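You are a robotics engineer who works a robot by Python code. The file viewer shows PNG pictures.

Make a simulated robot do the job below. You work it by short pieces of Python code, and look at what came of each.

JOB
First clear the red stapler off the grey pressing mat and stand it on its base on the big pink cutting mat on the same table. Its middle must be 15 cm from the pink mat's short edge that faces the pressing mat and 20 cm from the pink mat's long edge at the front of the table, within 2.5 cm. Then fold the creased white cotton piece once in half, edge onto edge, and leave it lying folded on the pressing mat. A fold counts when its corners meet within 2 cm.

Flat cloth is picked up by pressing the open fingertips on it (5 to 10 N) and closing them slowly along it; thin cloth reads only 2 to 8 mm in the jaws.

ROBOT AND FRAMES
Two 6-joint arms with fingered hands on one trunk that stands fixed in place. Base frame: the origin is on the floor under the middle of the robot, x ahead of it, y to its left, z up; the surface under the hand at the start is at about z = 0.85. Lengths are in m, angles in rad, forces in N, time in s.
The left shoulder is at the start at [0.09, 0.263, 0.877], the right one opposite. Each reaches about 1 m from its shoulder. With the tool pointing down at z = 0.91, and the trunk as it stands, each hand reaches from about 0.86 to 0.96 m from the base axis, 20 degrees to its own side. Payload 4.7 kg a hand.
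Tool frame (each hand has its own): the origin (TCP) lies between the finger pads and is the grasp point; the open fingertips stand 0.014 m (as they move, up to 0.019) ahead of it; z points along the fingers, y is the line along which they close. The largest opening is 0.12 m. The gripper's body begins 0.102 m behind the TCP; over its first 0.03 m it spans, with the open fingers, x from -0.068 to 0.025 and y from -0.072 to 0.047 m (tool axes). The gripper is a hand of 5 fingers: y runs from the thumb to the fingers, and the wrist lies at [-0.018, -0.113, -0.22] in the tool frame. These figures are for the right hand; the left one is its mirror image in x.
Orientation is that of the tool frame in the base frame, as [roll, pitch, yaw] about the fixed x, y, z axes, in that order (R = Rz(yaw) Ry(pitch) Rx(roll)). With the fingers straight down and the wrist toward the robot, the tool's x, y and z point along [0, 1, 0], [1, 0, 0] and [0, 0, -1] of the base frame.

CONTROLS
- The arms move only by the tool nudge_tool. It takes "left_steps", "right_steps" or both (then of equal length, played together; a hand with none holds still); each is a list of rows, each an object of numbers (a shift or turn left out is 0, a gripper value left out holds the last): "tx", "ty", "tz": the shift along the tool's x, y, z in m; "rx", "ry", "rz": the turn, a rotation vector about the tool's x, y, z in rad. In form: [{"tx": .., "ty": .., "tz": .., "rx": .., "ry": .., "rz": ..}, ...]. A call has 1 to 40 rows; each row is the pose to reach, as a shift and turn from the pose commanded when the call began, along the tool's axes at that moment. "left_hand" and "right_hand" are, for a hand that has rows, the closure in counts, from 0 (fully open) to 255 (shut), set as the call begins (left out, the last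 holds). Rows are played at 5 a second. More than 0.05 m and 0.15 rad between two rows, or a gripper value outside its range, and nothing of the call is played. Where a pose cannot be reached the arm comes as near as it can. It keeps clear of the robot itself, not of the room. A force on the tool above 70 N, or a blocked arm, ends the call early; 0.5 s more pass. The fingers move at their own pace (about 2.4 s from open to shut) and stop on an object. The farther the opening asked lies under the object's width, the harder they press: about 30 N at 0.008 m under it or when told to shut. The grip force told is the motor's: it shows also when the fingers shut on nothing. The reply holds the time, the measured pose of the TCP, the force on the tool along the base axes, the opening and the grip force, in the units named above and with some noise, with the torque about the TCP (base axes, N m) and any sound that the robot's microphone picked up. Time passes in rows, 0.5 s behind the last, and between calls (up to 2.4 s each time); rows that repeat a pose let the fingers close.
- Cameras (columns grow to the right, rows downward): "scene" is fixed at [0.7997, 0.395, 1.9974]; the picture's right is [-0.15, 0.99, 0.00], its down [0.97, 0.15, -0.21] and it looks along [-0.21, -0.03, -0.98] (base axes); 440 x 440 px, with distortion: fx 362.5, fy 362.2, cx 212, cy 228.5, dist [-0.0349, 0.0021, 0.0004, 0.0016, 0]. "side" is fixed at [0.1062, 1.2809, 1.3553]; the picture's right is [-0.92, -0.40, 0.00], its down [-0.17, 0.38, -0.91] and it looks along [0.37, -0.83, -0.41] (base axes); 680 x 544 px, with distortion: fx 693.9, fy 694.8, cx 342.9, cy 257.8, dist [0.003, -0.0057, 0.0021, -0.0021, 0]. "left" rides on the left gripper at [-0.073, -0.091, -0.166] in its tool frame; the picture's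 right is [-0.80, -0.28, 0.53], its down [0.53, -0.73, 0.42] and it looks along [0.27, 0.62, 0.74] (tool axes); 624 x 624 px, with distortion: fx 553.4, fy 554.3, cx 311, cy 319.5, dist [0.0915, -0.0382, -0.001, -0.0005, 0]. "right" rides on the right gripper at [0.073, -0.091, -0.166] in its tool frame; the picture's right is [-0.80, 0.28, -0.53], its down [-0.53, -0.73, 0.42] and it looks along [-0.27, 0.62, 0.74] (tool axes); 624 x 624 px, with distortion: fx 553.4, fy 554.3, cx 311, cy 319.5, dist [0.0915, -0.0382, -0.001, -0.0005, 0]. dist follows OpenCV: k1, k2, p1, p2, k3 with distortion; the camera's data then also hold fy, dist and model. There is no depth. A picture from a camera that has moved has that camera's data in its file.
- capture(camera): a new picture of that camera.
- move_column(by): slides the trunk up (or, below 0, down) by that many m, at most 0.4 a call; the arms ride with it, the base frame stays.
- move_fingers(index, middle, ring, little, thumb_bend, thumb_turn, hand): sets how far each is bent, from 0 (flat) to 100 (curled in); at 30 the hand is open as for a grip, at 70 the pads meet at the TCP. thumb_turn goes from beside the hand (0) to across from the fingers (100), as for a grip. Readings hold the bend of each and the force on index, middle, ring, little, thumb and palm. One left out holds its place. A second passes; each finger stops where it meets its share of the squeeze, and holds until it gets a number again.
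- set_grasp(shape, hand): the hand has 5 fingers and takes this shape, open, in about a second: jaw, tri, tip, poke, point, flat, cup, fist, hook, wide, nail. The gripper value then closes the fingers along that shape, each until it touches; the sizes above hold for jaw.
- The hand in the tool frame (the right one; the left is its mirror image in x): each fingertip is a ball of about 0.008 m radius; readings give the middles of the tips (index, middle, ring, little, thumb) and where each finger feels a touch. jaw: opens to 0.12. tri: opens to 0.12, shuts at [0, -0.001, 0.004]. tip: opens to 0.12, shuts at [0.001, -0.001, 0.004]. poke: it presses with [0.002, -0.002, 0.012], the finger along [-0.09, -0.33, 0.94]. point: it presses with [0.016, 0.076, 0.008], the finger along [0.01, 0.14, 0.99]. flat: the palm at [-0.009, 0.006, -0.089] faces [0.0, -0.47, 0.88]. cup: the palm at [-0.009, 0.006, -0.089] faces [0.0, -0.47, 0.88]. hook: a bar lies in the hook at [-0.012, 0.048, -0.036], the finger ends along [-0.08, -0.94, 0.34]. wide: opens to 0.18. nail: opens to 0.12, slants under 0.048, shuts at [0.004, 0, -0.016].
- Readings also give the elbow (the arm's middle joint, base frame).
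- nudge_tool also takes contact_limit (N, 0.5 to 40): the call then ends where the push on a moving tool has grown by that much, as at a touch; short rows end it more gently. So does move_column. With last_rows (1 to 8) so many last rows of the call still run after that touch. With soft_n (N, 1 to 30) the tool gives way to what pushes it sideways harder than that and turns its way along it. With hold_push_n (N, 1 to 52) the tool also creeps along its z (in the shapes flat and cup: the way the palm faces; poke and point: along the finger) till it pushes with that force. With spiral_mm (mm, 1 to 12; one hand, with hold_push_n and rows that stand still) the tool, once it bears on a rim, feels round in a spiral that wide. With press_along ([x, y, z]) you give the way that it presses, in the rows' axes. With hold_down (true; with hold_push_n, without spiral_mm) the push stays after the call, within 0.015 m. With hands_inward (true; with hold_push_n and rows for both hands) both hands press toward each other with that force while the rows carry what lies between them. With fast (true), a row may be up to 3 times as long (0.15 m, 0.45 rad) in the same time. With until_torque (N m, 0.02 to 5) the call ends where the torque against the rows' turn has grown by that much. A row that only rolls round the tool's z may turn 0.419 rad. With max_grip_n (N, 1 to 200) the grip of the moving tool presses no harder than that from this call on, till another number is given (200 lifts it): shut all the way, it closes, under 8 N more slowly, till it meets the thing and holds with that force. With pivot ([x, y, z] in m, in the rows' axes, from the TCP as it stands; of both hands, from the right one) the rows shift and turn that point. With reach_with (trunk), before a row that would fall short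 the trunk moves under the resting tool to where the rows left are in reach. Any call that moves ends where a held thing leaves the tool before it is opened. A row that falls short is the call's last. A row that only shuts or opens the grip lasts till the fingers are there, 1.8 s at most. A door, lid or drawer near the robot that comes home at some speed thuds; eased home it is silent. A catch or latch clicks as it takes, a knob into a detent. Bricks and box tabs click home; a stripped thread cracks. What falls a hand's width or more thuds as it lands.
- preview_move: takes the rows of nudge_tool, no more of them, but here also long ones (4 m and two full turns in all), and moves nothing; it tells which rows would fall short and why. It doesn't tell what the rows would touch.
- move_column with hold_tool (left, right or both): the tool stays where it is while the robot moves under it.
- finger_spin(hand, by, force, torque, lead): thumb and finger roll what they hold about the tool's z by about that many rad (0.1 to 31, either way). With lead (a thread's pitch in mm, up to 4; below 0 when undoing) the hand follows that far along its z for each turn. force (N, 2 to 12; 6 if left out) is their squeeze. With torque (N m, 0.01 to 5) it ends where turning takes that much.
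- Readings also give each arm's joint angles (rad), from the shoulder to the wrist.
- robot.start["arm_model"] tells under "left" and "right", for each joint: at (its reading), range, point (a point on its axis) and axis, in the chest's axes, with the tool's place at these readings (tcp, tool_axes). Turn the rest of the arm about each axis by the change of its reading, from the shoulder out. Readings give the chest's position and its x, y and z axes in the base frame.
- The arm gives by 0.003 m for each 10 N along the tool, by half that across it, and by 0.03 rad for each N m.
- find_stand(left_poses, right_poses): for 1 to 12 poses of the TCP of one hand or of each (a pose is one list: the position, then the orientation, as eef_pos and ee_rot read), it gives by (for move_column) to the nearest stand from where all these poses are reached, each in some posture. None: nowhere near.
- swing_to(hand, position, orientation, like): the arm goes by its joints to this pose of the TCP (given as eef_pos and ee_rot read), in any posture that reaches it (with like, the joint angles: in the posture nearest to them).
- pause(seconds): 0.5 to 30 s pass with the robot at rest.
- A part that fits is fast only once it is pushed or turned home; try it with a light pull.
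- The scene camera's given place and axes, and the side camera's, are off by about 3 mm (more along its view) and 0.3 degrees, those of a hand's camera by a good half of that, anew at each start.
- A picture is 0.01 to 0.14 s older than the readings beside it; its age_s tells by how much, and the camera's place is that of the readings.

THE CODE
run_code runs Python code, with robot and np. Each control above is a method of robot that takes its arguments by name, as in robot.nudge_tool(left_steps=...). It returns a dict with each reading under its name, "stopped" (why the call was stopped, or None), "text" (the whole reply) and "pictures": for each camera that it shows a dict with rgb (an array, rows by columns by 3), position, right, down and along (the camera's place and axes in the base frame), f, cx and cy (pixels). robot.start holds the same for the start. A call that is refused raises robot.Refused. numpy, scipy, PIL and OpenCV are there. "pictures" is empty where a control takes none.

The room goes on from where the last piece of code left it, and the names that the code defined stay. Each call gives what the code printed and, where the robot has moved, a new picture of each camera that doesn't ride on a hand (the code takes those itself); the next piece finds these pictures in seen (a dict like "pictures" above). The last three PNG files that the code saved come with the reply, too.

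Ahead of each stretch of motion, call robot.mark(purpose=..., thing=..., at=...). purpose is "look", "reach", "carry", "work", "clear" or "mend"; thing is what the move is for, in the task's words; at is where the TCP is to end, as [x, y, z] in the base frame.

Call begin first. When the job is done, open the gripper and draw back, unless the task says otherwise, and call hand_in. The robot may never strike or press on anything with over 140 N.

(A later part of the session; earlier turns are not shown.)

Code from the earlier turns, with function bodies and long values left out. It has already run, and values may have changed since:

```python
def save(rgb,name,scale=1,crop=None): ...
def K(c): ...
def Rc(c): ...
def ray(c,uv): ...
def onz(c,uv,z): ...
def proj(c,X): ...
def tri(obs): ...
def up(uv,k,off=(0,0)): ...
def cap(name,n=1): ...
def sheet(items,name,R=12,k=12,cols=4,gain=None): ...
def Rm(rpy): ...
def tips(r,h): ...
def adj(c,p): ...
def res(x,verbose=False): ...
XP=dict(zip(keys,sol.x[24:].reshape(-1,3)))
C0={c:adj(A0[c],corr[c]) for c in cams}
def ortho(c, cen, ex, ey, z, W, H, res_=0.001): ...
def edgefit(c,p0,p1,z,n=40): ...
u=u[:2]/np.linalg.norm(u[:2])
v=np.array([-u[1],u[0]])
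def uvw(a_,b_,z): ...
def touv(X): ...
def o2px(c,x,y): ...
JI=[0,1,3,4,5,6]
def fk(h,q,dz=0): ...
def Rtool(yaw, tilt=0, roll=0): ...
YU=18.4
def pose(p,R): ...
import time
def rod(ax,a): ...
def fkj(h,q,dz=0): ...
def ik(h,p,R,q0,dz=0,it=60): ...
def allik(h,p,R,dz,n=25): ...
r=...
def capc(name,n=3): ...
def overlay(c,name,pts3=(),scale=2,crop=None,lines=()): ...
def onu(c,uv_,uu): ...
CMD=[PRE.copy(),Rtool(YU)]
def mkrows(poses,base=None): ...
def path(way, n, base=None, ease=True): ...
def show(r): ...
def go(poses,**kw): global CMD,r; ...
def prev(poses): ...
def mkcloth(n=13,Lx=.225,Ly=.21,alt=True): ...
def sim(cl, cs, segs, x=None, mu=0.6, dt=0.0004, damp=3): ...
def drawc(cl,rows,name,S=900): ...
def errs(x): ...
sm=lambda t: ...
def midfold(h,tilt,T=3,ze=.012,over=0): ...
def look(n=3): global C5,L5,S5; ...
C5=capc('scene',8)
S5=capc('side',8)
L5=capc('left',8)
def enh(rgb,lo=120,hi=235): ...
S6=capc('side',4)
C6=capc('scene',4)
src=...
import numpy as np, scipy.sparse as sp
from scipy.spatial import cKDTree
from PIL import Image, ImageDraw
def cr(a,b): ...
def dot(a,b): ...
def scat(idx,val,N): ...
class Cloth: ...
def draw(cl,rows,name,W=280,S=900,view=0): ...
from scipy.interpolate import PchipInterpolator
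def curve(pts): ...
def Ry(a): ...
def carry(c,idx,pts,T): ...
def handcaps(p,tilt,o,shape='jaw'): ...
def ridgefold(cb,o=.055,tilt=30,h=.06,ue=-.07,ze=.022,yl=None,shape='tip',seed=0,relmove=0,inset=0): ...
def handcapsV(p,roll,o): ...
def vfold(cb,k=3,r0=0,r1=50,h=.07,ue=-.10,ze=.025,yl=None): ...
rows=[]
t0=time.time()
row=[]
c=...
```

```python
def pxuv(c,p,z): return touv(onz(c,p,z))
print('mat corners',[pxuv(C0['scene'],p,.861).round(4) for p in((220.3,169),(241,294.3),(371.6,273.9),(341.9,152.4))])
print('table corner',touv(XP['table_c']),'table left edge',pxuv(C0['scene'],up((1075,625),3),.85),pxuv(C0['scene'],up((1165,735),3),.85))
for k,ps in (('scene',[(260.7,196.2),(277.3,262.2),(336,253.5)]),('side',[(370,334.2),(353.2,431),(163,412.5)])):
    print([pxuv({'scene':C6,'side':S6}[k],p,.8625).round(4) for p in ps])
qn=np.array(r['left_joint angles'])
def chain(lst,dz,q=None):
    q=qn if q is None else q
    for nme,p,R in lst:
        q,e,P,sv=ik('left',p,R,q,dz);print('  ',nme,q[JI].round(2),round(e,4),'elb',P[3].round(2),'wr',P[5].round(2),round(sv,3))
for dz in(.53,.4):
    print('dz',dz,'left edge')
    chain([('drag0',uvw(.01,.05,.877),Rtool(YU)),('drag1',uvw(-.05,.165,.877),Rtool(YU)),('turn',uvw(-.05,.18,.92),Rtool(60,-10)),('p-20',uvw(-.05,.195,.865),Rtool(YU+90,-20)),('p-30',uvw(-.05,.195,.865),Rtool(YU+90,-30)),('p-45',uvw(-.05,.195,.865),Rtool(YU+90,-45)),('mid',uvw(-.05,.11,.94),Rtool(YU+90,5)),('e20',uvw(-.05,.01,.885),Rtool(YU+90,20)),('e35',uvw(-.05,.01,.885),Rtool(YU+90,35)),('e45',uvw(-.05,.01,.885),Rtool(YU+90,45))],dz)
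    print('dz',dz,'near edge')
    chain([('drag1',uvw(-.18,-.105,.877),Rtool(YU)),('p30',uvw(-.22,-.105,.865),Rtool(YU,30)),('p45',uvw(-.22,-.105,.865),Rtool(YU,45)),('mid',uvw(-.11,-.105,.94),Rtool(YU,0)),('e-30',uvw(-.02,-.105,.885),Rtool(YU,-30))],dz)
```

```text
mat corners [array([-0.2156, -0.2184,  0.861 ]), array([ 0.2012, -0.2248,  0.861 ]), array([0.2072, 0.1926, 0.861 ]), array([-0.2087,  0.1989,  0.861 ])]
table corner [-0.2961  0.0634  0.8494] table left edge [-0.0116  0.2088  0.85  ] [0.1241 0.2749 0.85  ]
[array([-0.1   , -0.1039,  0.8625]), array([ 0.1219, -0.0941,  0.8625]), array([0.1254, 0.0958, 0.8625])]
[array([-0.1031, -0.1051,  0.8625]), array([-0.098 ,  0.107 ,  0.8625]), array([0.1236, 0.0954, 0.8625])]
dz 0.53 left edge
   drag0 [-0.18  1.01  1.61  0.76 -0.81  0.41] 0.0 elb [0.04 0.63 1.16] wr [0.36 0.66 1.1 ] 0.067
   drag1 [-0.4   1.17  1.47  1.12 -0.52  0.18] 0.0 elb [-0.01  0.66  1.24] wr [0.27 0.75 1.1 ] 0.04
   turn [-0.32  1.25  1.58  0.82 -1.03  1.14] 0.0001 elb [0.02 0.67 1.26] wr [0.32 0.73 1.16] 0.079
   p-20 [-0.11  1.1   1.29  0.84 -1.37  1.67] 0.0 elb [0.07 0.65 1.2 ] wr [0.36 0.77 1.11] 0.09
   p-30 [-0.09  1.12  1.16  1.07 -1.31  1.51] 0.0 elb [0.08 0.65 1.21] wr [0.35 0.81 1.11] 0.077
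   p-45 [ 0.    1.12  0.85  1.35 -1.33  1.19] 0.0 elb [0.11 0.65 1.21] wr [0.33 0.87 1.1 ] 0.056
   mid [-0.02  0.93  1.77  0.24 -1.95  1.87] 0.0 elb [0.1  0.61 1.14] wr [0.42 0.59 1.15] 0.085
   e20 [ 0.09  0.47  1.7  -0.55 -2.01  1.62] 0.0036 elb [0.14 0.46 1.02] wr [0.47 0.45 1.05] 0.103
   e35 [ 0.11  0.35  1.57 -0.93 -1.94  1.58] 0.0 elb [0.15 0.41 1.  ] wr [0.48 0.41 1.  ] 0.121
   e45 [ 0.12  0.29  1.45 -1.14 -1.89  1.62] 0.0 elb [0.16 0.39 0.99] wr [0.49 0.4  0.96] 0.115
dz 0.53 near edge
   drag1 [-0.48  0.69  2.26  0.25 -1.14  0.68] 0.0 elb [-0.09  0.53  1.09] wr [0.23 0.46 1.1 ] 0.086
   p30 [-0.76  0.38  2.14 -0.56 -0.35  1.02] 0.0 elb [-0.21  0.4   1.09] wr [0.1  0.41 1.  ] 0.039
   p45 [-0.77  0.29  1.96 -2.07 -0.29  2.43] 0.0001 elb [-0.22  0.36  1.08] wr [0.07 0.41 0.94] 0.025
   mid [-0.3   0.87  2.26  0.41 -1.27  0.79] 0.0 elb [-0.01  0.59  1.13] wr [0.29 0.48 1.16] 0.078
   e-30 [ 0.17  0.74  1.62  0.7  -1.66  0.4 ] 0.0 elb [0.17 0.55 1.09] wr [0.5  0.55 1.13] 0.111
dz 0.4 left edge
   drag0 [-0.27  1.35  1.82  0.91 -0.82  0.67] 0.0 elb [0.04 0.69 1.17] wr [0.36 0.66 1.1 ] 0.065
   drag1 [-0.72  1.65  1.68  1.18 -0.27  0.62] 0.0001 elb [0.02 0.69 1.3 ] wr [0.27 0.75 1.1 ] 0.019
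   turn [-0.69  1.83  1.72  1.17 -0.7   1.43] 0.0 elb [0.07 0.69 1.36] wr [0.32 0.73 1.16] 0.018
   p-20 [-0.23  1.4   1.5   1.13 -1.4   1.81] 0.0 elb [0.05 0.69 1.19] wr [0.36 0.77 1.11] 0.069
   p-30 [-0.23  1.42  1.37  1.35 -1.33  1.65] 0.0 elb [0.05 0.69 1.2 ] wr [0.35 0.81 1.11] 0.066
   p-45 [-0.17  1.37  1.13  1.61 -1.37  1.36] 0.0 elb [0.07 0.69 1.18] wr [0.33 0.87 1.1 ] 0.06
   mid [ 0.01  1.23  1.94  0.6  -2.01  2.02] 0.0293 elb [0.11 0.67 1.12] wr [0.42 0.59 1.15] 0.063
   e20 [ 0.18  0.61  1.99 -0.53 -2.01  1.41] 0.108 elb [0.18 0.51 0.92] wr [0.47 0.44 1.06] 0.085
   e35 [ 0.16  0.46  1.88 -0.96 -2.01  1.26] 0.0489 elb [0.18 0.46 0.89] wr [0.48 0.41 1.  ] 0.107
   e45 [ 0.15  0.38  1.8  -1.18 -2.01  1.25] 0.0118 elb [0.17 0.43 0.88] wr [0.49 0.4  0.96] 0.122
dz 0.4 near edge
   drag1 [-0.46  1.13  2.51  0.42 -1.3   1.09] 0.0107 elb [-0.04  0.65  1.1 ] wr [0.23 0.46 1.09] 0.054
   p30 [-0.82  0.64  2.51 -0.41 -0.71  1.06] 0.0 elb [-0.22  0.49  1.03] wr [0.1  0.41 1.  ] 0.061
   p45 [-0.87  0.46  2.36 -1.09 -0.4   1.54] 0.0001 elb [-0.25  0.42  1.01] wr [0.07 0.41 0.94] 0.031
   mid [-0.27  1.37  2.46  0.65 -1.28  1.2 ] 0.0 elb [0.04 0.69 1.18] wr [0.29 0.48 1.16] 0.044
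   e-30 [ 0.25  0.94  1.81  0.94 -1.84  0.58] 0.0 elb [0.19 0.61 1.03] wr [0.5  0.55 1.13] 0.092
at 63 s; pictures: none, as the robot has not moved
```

```python
def slfold(cb,h=.05,t1=30,ze=.024,yl=None,T=2.4,soft=.1,over=0,seed=0):
    c=Cloth(19,cb,Lx=.21,Ly=.222,yield_=yl,seed=seed);c.soft=np.where(c.soft<1,soft,1.);sn=[]
    idx=[c.I(17,9),c.I(18,9)]
    carry(c,idx,[[.085,0,.016,60]],.4)
    p=c.x[idx[0]]+[0,0,.004];x0=(c.x[idx]-p)@Ry(-30)
    ue=-.105+.012
    pts=[np.r_[p,-30],[.07,0,h*.8,-15],[.03,0,h,5],[ue+.05,0,h*.9,t1*.9]]+([[ue-over,0,ze+.01,t1]] if over else [])+[[ue,0,ze,t1]]
    f=curve(pts)
    for a_,b_ in ((0,.4),(.4,.6),(.6,1)):
        g=lambda t:f(a_+(b_-a_)*t)
        sn.append(c.run(T*(b_-a_),idx,lambda t:g(t)[:3]+x0@Ry(g(t)[3]).T,lambda t:handcaps(g(t)[:3],g(t)[3],.004,'jaw')))
    pe=f(1)[:3]
    c.run(.4,None,None,lambda t:handcaps(pe+t*np.array([-.008,0,.006]),t1,.004+.02*t))
    c.run(.4,None,None,lambda t:handcaps(pe+[-.008,0,.006]+t*np.array([-.04,0,.03]),t1,.024));sn.append(c.run(.3))
    return c,sn
rows=[];t0=time.time()
for cb,yl in((.011,None),(.016,.3)):
  for h in(.035,.06,.085):
    c,sn=slfold(cb,h=h,yl=yl);rows.append(sn);print(cb,yl,h,c.errs(),round(time.time()-t0))
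draw(c,[rows[i]+rows[i+3] for i in range(3)],'a.png',W=200,S=750)
```

```text
0.011 None 0.035 [0.3, 0.3] 9
0.011 None 0.06 [9.9, 9.9] 18
0.011 None 0.085 [13.4, 13.4] 27
0.016 0.3 0.035 [6.9, 6.8] 37
0.016 0.3 0.06 [10.9, 10.5] 50
0.016 0.3 0.085 [13.5, 13.5] 63
at 63 s; pictures: a.png
```

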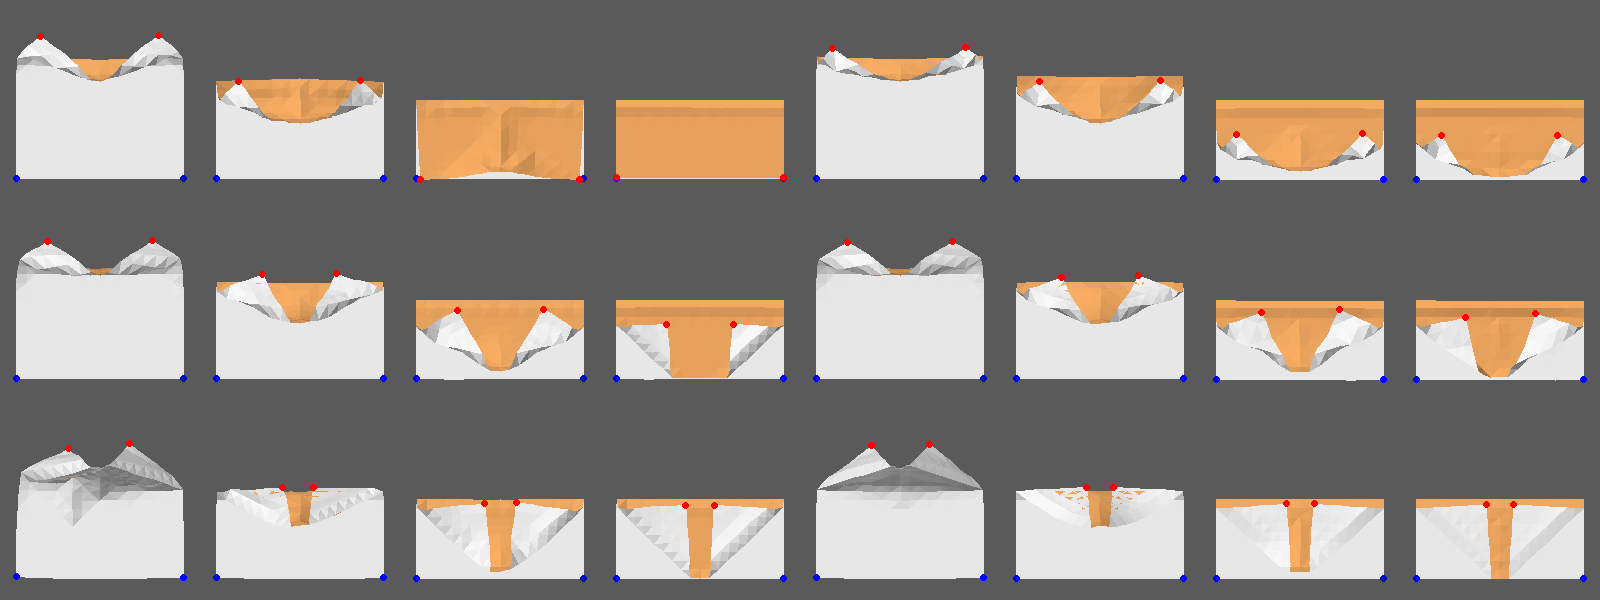

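```python
RD=Rtool(YU,.3);D0=uvw(.008,.055,.877)
robot.mark(purpose='mend',thing='white cotton piece: slide its left edge over the border of the pressing mat to get a finger under it',at=[float(x) for x in uvw(-.07,.169,.877)])
go(path([(uvw(.03,.035,.912),Rtool(YU,2)),(D0+[0,0,.010],RD)],11),left_hand=0)
go([(D0+[0,0,z],RD) for z in(.006,.003,.001,-.001,-.003,-.005,-.007)],contact_limit=3)
CMD[1]=RD
go([(CMD[0],RD)]*4,hold_push_n=6)
def look(n=2,cen=(0,0),crop=(140,250,420,460),k=4.5):
    global C5,S5,L5
    C5=capc('scene',n);S5=capc('side',n);L5=capc('left',1)
    overlay(S5,'b.png',[],k,crop)
    overlay(L5,'a.png',[],1.5)
    ims=[ortho(c,uvw(cen[0],cen[1],0),-v,-u,.863,700,700,.0005) for c in(C5,S5)]
    im=Image.fromarray(np.hstack(ims));d=ImageDraw.Draw(im)
    for k in(0,1):
        for a_ in np.arange(-.15,.151,.05):
            for b_ in np.arange(-.15,.151,.05):
                x,y=700*k+350-b_/.0005,350-a_/.0005;d.ellipse([x-1.5,y-1.5,x+1.5,y+1.5],fill=(0,200,0))
    im.save('c.png')
look()
```

```text
t 65.9 stop None
 pos [0.469, 0.6873, 0.8832] uv [0.0075 0.055  0.8832] rot [3.138, -0.001, 1.887] cmd [0.4695 0.6874 0.887 ]
 F [-0.2, 0.1, -0.8] T [0.0, -0.01, 0.01] open 0.1202 grip 0.1 [0.0, 0.0, 0.0, 0.1, 0.1, 0.0]
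 tips [[-0.0066, 0.0688, 0.0046], [0.0124, 0.0691, 0.0044], [0.0331, 0.0689, 0.0016], [0.0506, 0.0669, -0.021], [0.0001, -0.0692, 0.0016]] q [-0.204, 1.035, 0.0, 1.625, 0.768, -0.791, 0.428] chest 1.395
  > left_bend: [30.0, 30.0, 30.0, 30.0, 30.0, 97.0]
  > left joints allow a turn about the tool's z of: [2.618, -1.92]
t 67.5 stop stopped in row 6 (left hand): the force on the tool changed by as much as was asked; the commanded pose now lies on the row's line, as far along as the tool got
 pos [0.4695, 0.6879, 0.8758] uv [0.0081 0.0555 0.8758] rot [3.132, -0.002, 1.889] cmd [0.4695 0.6879 0.8758]
 F [-0.9, -0.2, 2.9] T [0.06, -0.2, 0.0] open 0.1202 grip 0.0 [0.1, 0.1, 0.0, 0.0, 0.0, 0.1]
 tips [[-0.0066, 0.0688, 0.0046], [0.0127, 0.0681, 0.004], [0.0331, 0.0689, 0.0016], [0.0506, 0.0669, -0.021], [0.0, -0.0688, 0.0029]] q [-0.199, 1.014, 0.0, 1.609, 0.754, -0.778, 0.415] chest 1.3948
  > left_bend: [30.0, 30.0, 30.0, 30.0, 30.0, 97.0]
  > left joints allow a turn about the tool's z of: [2.793, -1.92]
  > stopped in row 6 (left hand): the force on the tool changed by as much as was asked; the commanded pose now lies on the row's line, as far along as the tool got
t 68.4 stop None
 pos [0.469, 0.6881, 0.8753] uv [0.0077 0.0558 0.8753] rot [3.128, -0.003, 1.884] cmd [0.469  0.6881 0.8753]
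 F [-1.2, -1.2, 4.5] T [0.13, -0.24, 0.03] open 0.1202 grip 0.0 [0.1, 0.0, 0.0, 0.1, 0.1, 0.1]
 tips [[-0.0066, 0.0688, 0.0046], [0.0127, 0.0681, 0.004], [0.0331, 0.0689, 0.0016], [0.0506, 0.0669, -0.021], [0.0, -0.0688, 0.0029]] q [-0.201, 1.014, 0.0, 1.607, 0.756, -0.771, 0.412] chest 1.3948
  > left_mean force: [-0.75, -0.44, 4.13]
  > left_bend: [30.0, 30.0, 30.0, 30.0, 30.0, 97.0]
  > left joints allow a turn about the tool's z of: [2.618, -1.92]
at 68 s; pictures: scene, side, b.png, a.png, c.png
```

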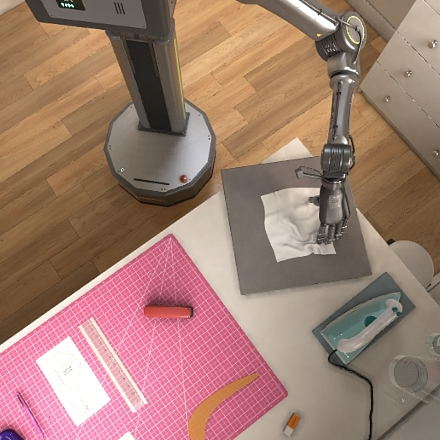

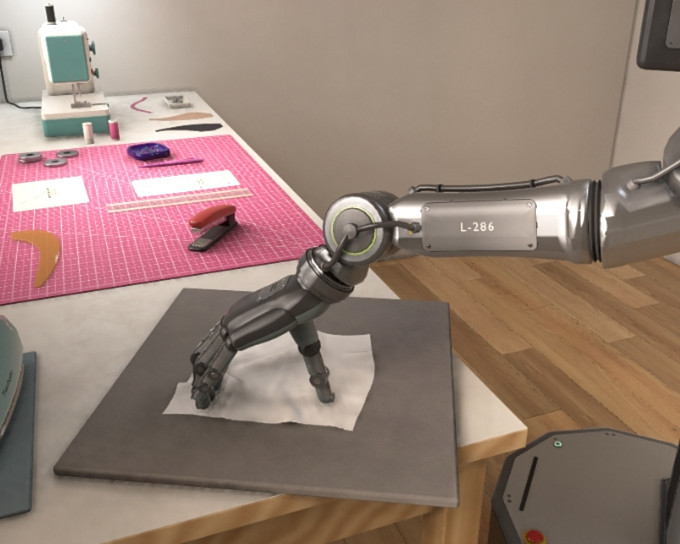

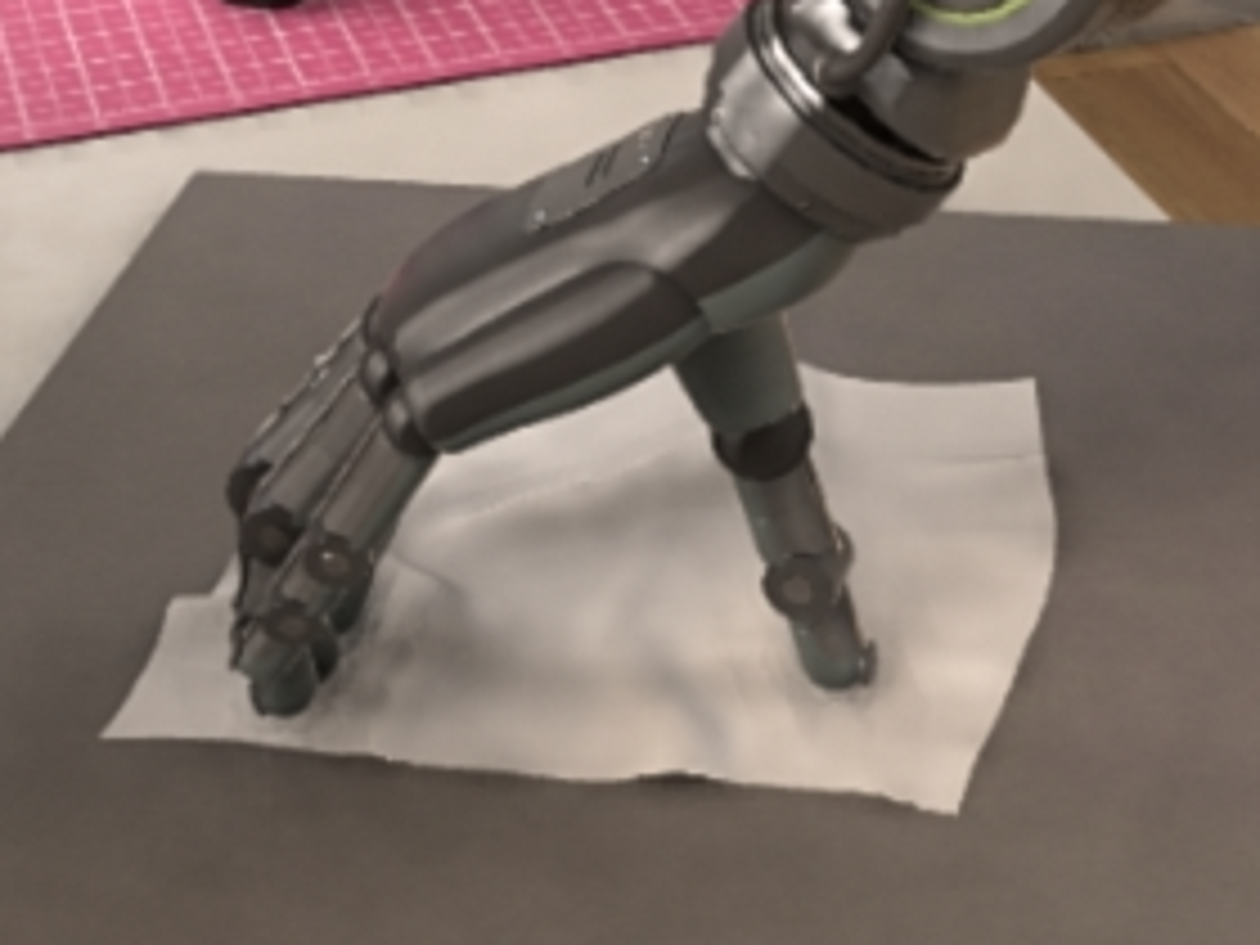

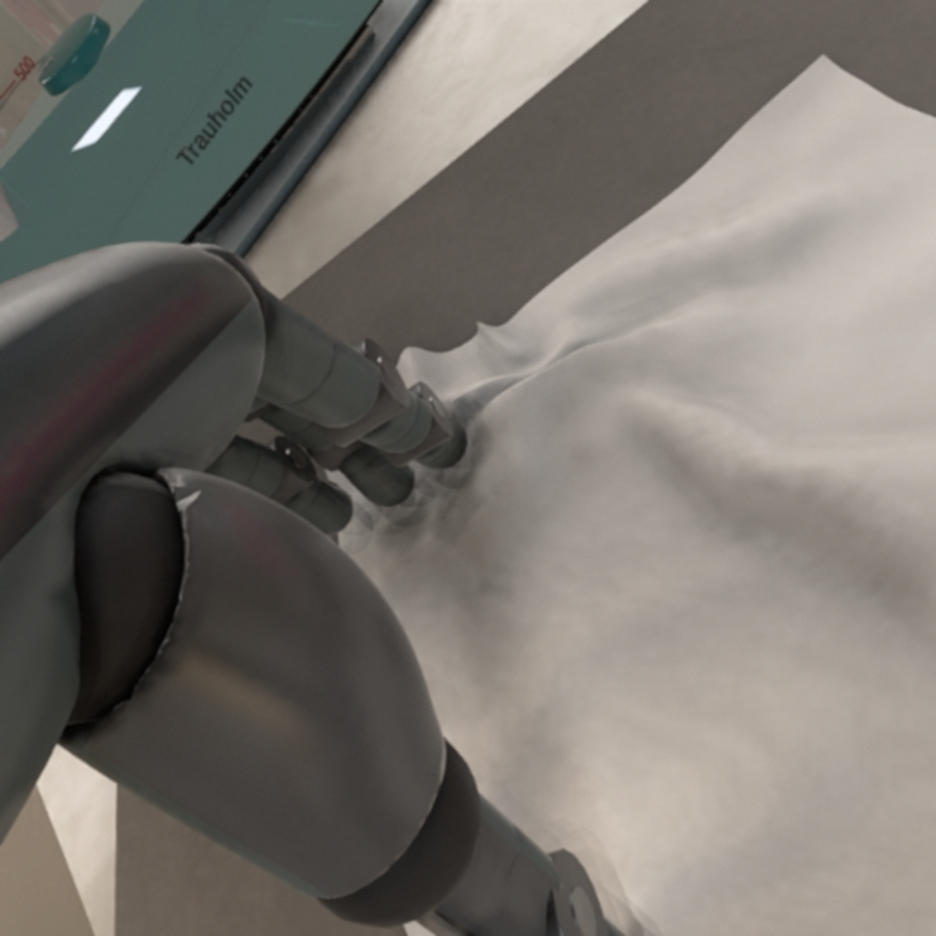

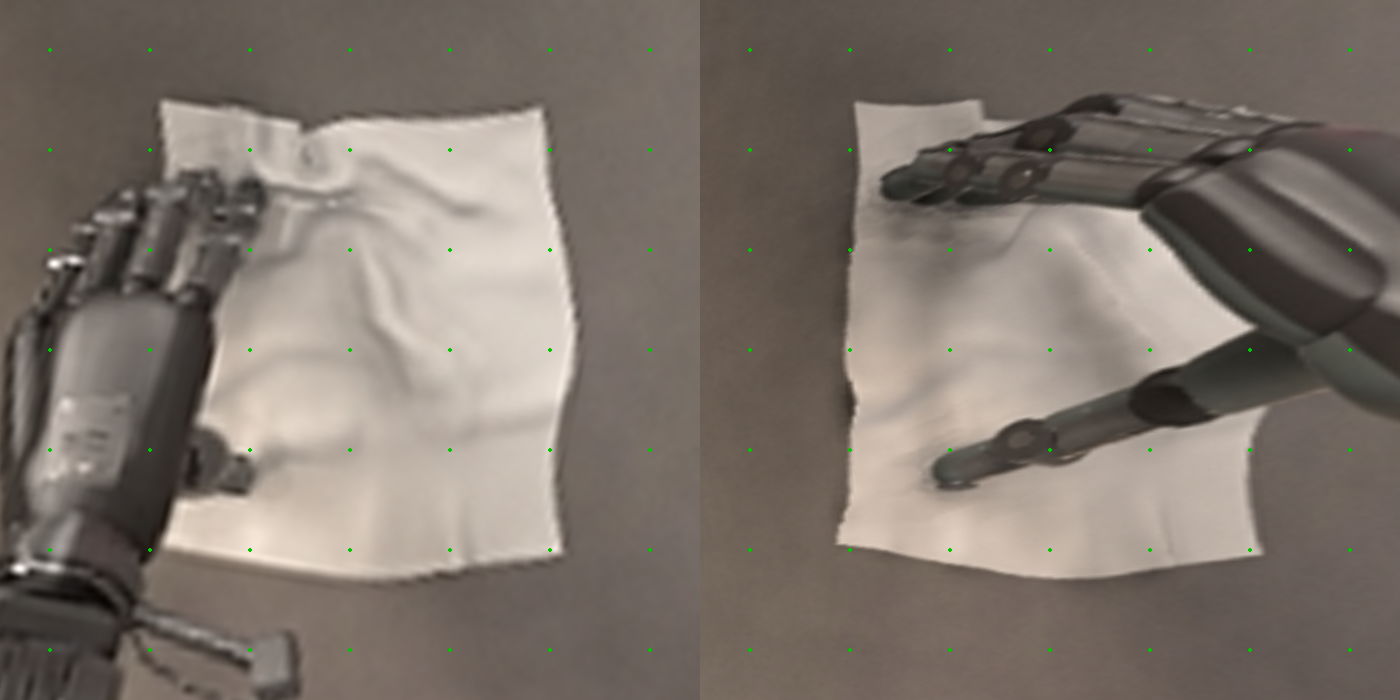

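```python
RD=Rtool(YU,1.2);p0=CMD[0].copy();dv=uvw(-.078,.114,0)-uvw(0,0,0)
go([(p0,RD)]*2+[(p0+dv*t,RD) for t in(.03,.08,.14,.2,.26,.31,.34)],hold_push_n=5)
look(cen=(-.02,.05),crop=(140,280,440,505),k=4.2)
```

```text
t 70.8 stop None
 pos [0.4341, 0.7156, 0.8747] uv [-0.0168  0.0929  0.8747] rot [3.121, 0.001, 1.888] cmd [0.4341 0.7156 0.8747]
 F [1.2, -2.4, 5.8] T [0.0, 0.09, 0.08] open 0.1153 grip 0.0 [0.0, 0.1, 0.0, 0.1, 0.1, 0.0]
 tips [[-0.0066, 0.0688, 0.0046], [0.0128, 0.068, 0.0042], [0.0331, 0.0689, 0.0016], [0.0506, 0.0669, -0.021], [-0.0005, -0.0686, 0.0019]] q [-0.297, 1.08, 0.0, 1.588, 0.838, -0.656, 0.391] chest 1.3947
  > left_bend: [30.0, 30.0, 30.0, 30.0, 33.0, 97.0]
  > left joints allow a turn about the tool's z of: [2.618, -2.094]
at 71 s; pictures: scene, side, b.png, a.png, c.png
```

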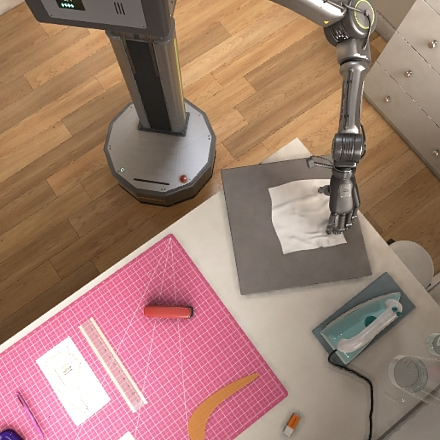

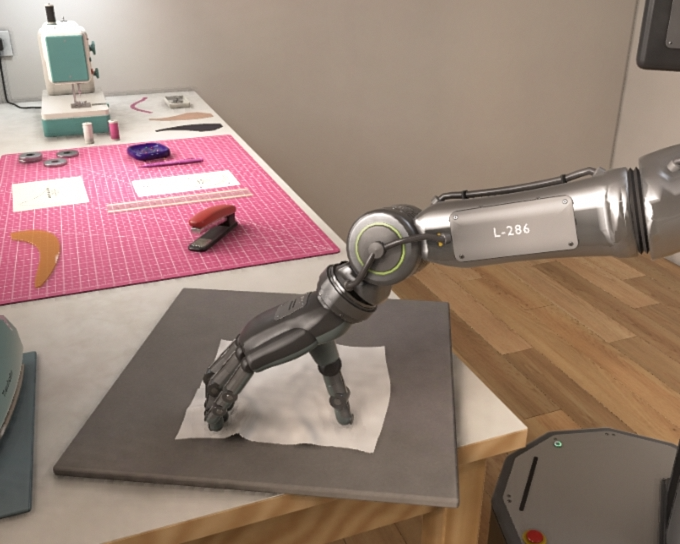

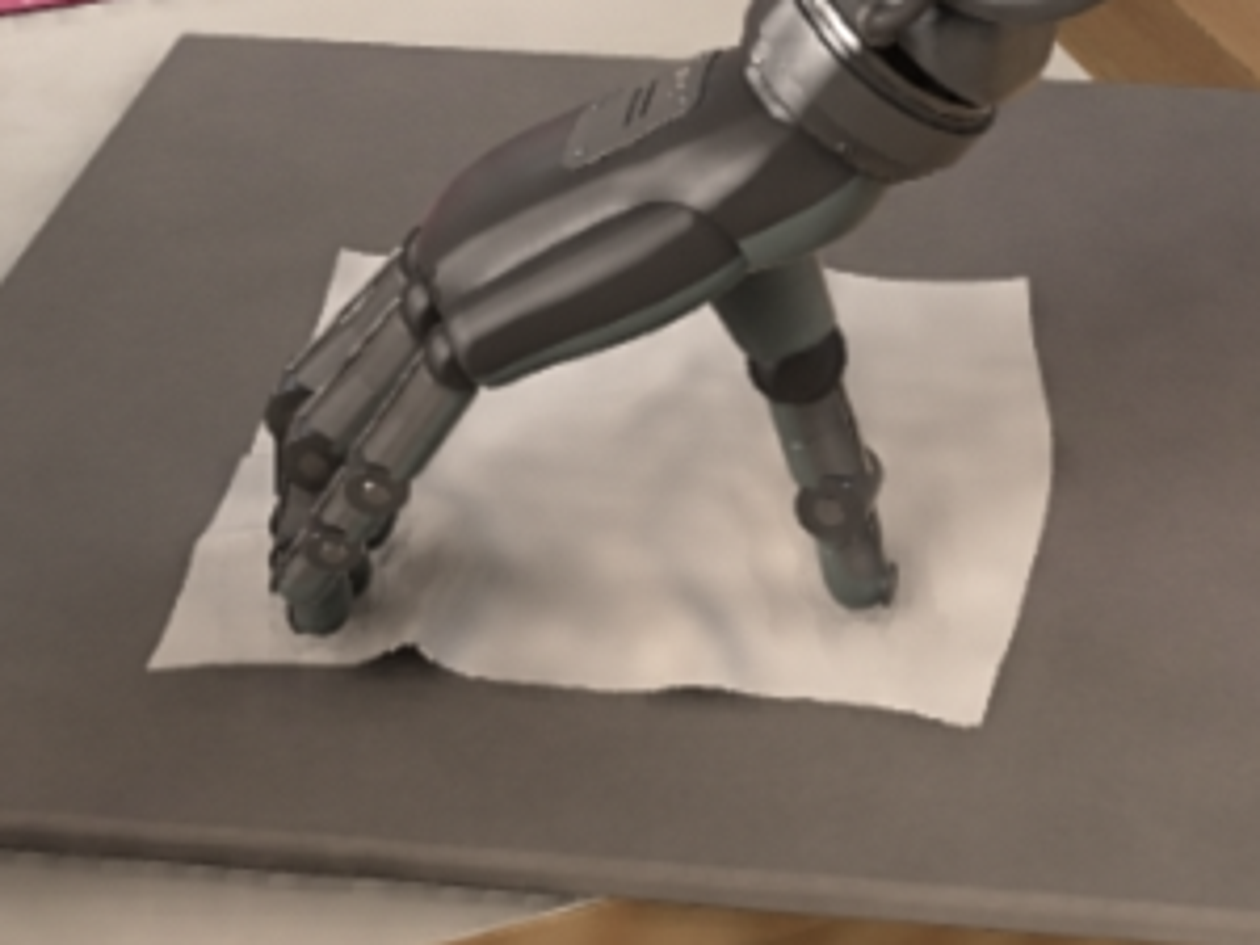

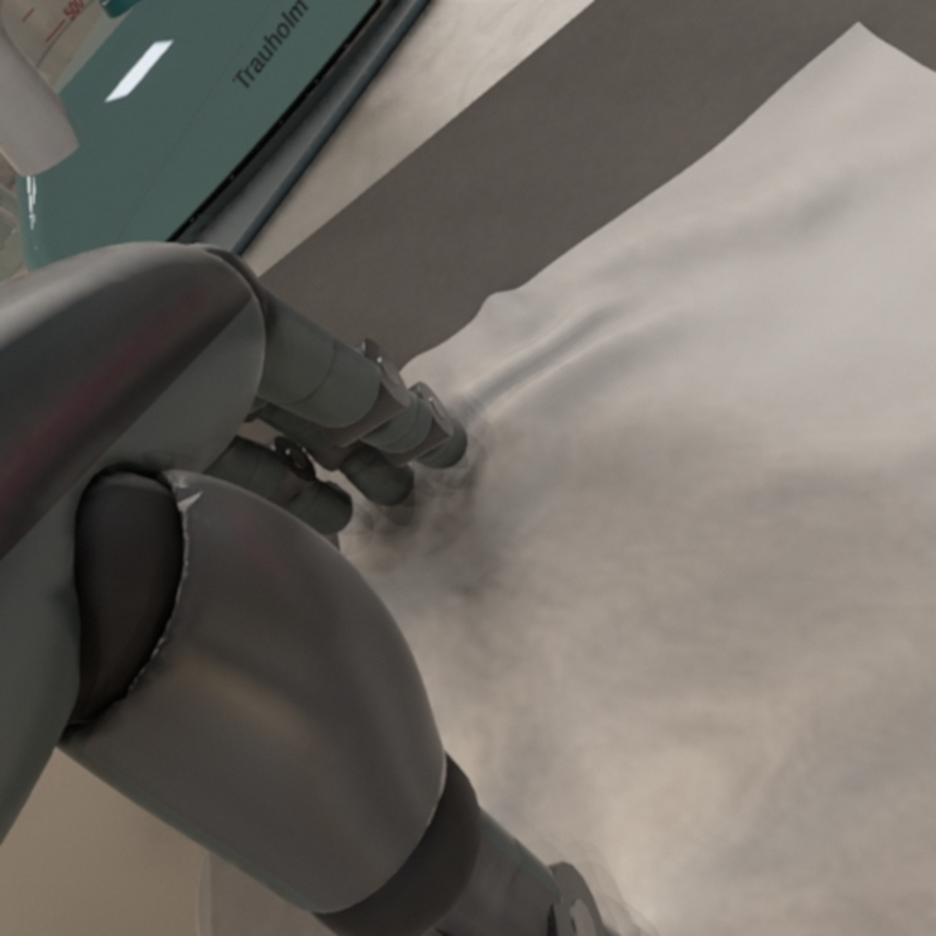

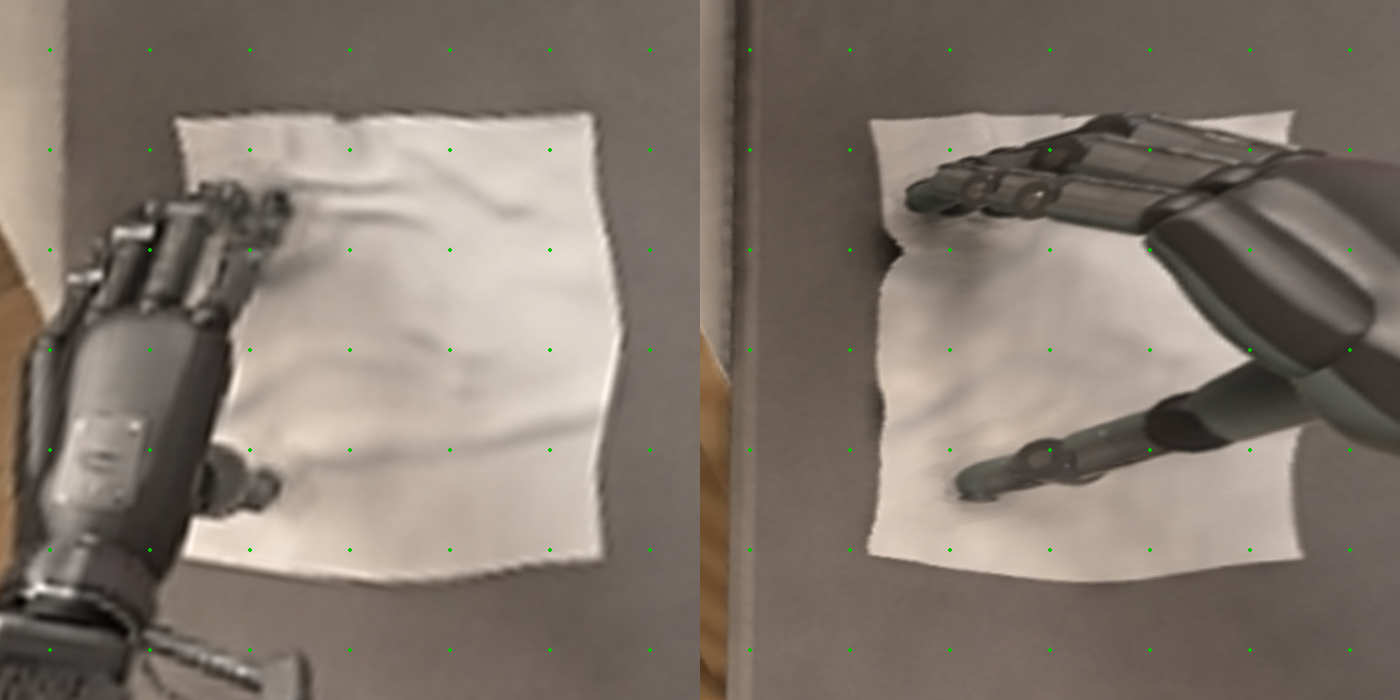

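```python
RD=Rtool(YU,1.05);p0=CMD[0].copy();p1=uvw(-.0685,.176,p0[2])
go([(p0+(p1-p0)*t,RD) for t in(.04,.12,.23,.35,.47,.59,.71,.82,.91,.97,1,1)],hold_push_n=4.5)
look(cen=(-.06,.11),crop=(170,310,480,540),k=4.2)
```

```text
t 74.0 stop None
 pos [0.3574, 0.7797, 0.876] uv [-0.0694  0.1779  0.876 ] rot [3.126, 0.002, 1.889] cmd [0.3574 0.7797 0.876 ]
 F [0.4, -0.8, 5.3] T [-0.01, 0.1, 0.09] open 0.1112 grip 0.1 [0.0, 0.0, 0.0, 0.0, 0.0, 0.0]
 tips [[-0.0066, 0.0688, 0.0046], [0.0128, 0.068, 0.0042], [0.0331, 0.0689, 0.0016], [0.0506, 0.0669, -0.021], [0.0005, -0.0648, 0.0026]] q [-0.471, 1.196, 0.0, 1.484, 1.154, -0.433, 0.168] chest 1.3941
  > left_bend: [30.0, 30.0, 30.0, 30.0, 38.0, 97.0]
  > left joints allow a turn about the tool's z of: [0.0, 0.0]
at 75 s; pictures: scene, side, b.png, a.png, c.png
```

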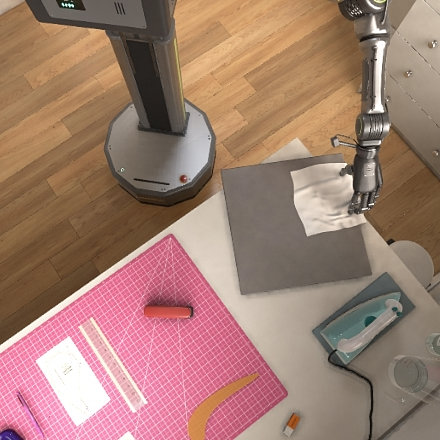

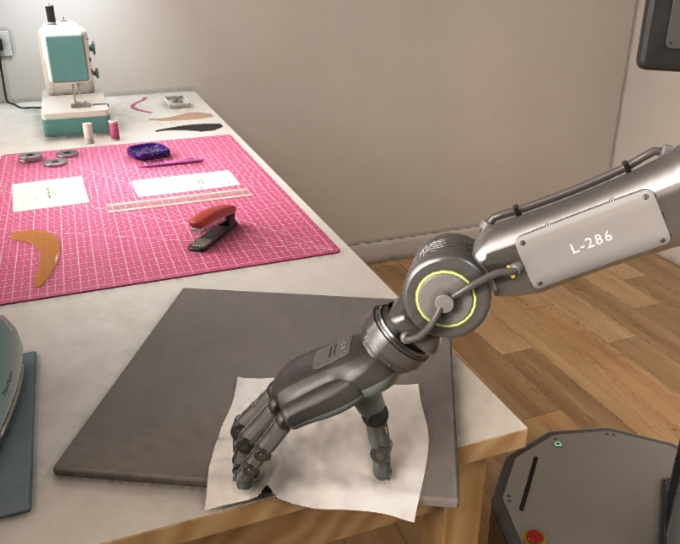

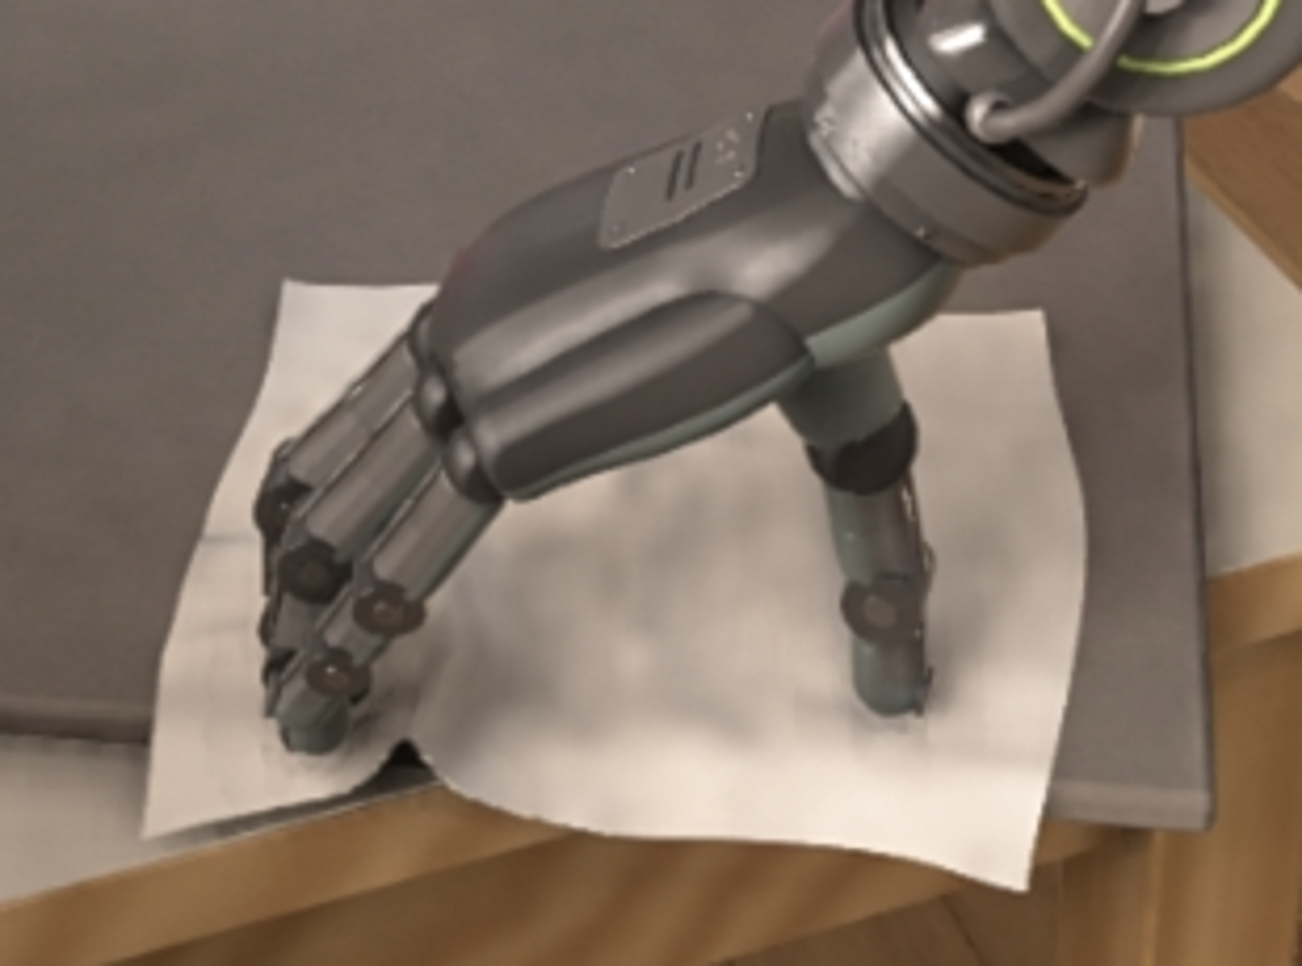

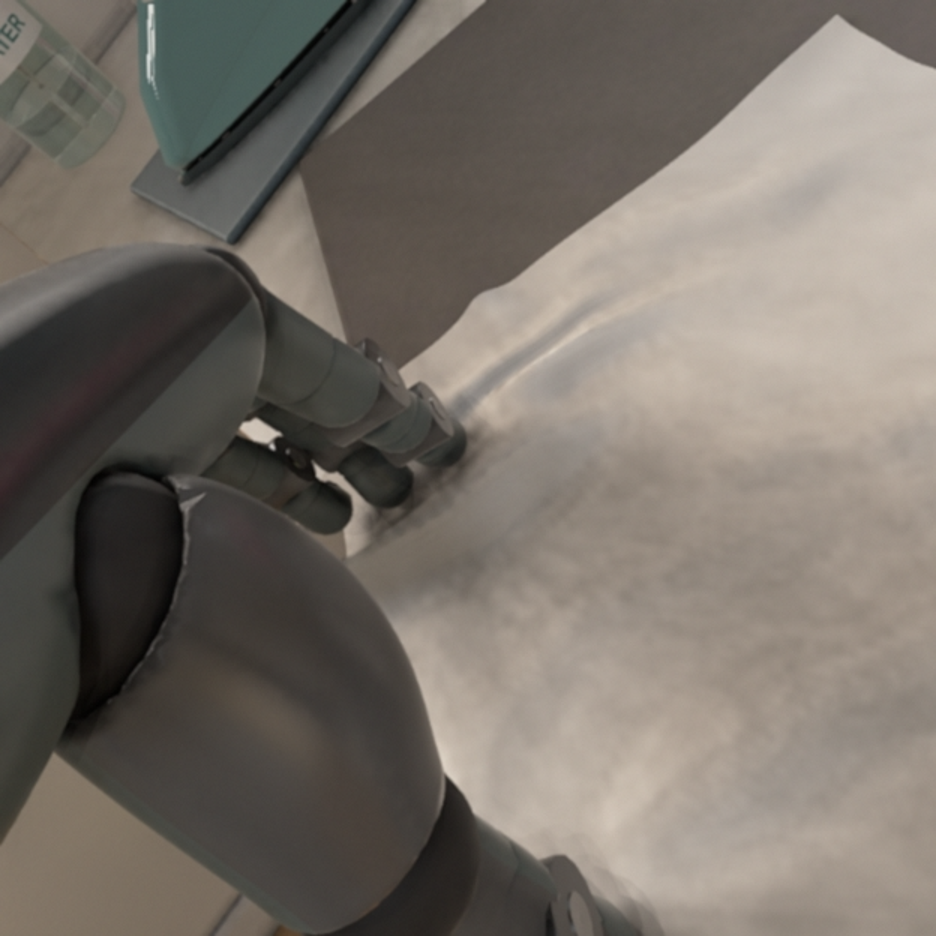

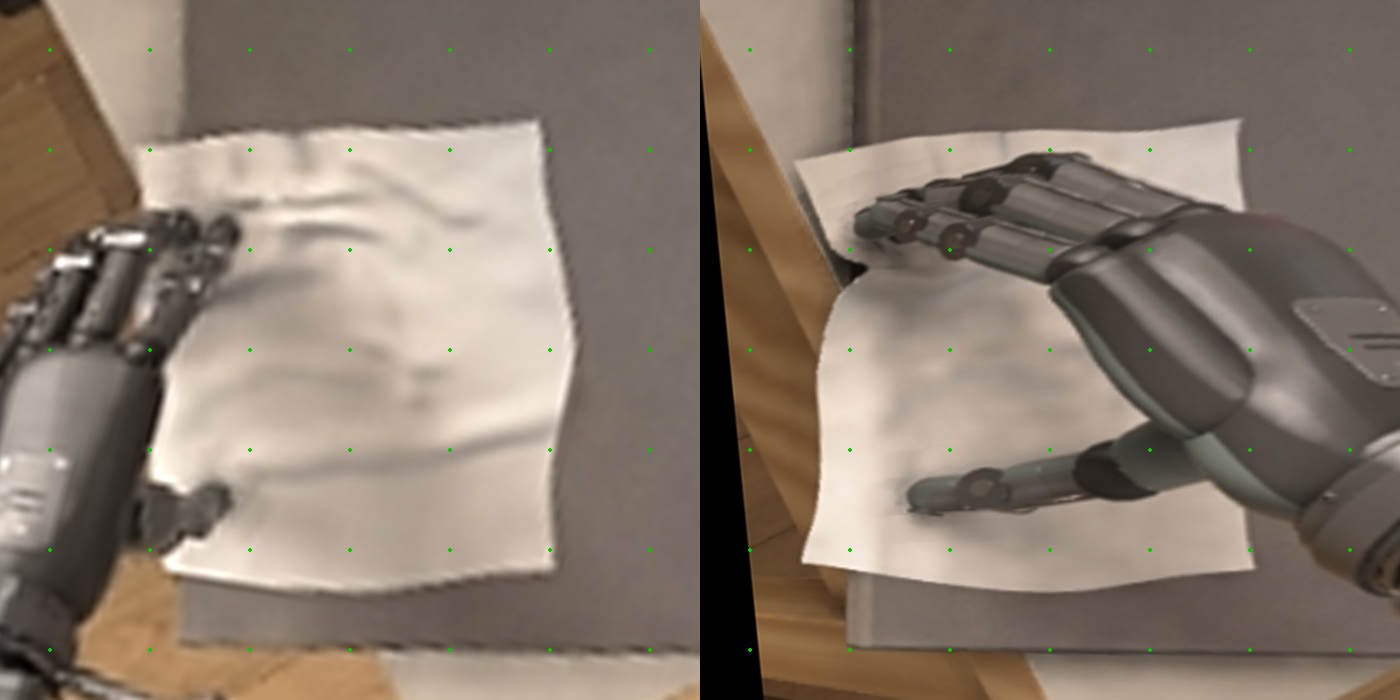

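```python
def o2(c,x,y,cen): return proj(c,uvw(cen[0]+(350-y)*.0005,cen[1]+(350-x)*.0005,.863))[0]
def t2(p1,p2,cen): X,e=tri([(C5,o2(C5,*p1,cen)),(S5,o2(S5,p2[0]-700,p2[1],cen))]);return touv(X),e
for nme,p1,p2 in(('nearL',(163,569),(801,562)),('farL',(133,148),(794,161)),('farR',(540,120),(1242,119)),('nearR',(556,569),(1255,569))): print(nme,*t2(p1,p2,(-.06,.11)))
def handcaps4(p,tilt,o,off=0):
    R=Ry(tilt);ph=np.radians(42-o*330);out=[]
    for xx,sg,zz in [(-.007,1,.005),(.0135,1,.005),(.033,1,0),(.051,1,-.0145),(0.002,-1,.003)]:
        a=np.array([sg*(o/2+.008),xx+off,-zz]);b=a+.045*np.array([sg*np.sin(ph),0,np.cos(ph)]);out.append((p+R@a,p+R@b,.008))
    return out
def slfold2(cb,j=8,h=.025,t1=30,ze=.022,n=19,T=2.2,soft=.1,yl=None,way=None):
    c=Cloth(n,cb,mu=.45,muc=.45,Lx=.21,Ly=.222,yield_=yl);c.soft=np.where(c.soft<1,soft,1.);sn=[]
    idx=[c.I(n-2,j),c.I(n-1,j)];y0=c.X[idx[0],1]
    carry(c,idx,[[.105-c.h-.008,y0,.014,60]],.3)
    p=c.x[idx[0]]+[0,0,.004];x0=(c.x[idx]-p)@Ry(-30);ue=-.105+c.h
    f=curve([np.r_[p,-30]]+(way or [[.07,y0,h,-5],[.04,y0,h,t1*.8],[ue+.05,y0,h,t1],[ue,y0,ze,t1]]))
    for a_,b_ in ((0,.4),(.4,1)):
        g=lambda t:f(a_+(b_-a_)*t)
        sn.append(c.run(T*(b_-a_),idx,lambda t:g(t)[:3]+x0@Ry(g(t)[3]).T,lambda t:handcaps4(g(t)[:3],g(t)[3],.004)))
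    pe=f(1)[:3]
    c.run(.3,None,None,lambda t:handcaps4(pe+t*np.array([-.008,0,.006]),t1,.004+.02*t))
    c.run(.3,None,None,lambda t:handcaps4(pe+[-.008,0,.006]+t*np.array([-.04,0,.03]),t1,.024));sn.append(c.run(.3))
    return c,sn
rows=[];t0=time.time()
for j in(8,4,1):
    row=[]
    for soft in(.005,.3):
        c,sn=slfold2(.010,j=j,soft=soft);row+=sn;print(j,soft,c.errs(),round(time.time()-t0))
    rows.append(row)
draw(c,rows,'a.png',W=250,S=850);draw(c,rows,'b.png',W=250,S=850,view=1)
```

```text
nearL [-0.1713  0.2129  0.8437] [0.0048, 0.0048]
farL [0.0391 0.2248 0.8499] [0.0003, 0.0003]
farR [0.0552 0.0148 0.8636] [0.0001, 0.0001]
nearR [-0.1696  0.0071  0.8627] [0.0, 0.0]
8 0.005 [0.3, 0.3] 9
8 0.3 [0.3, 0.3] 20
4 0.005 [0.5, 1.2] 28
4 0.3 [0.4, 0.3] 37
1 0.005 [1.2, 2.4] 46
1 0.3 [1.3, 1.0] 55
at 75 s; pictures: a.png, b.png
```

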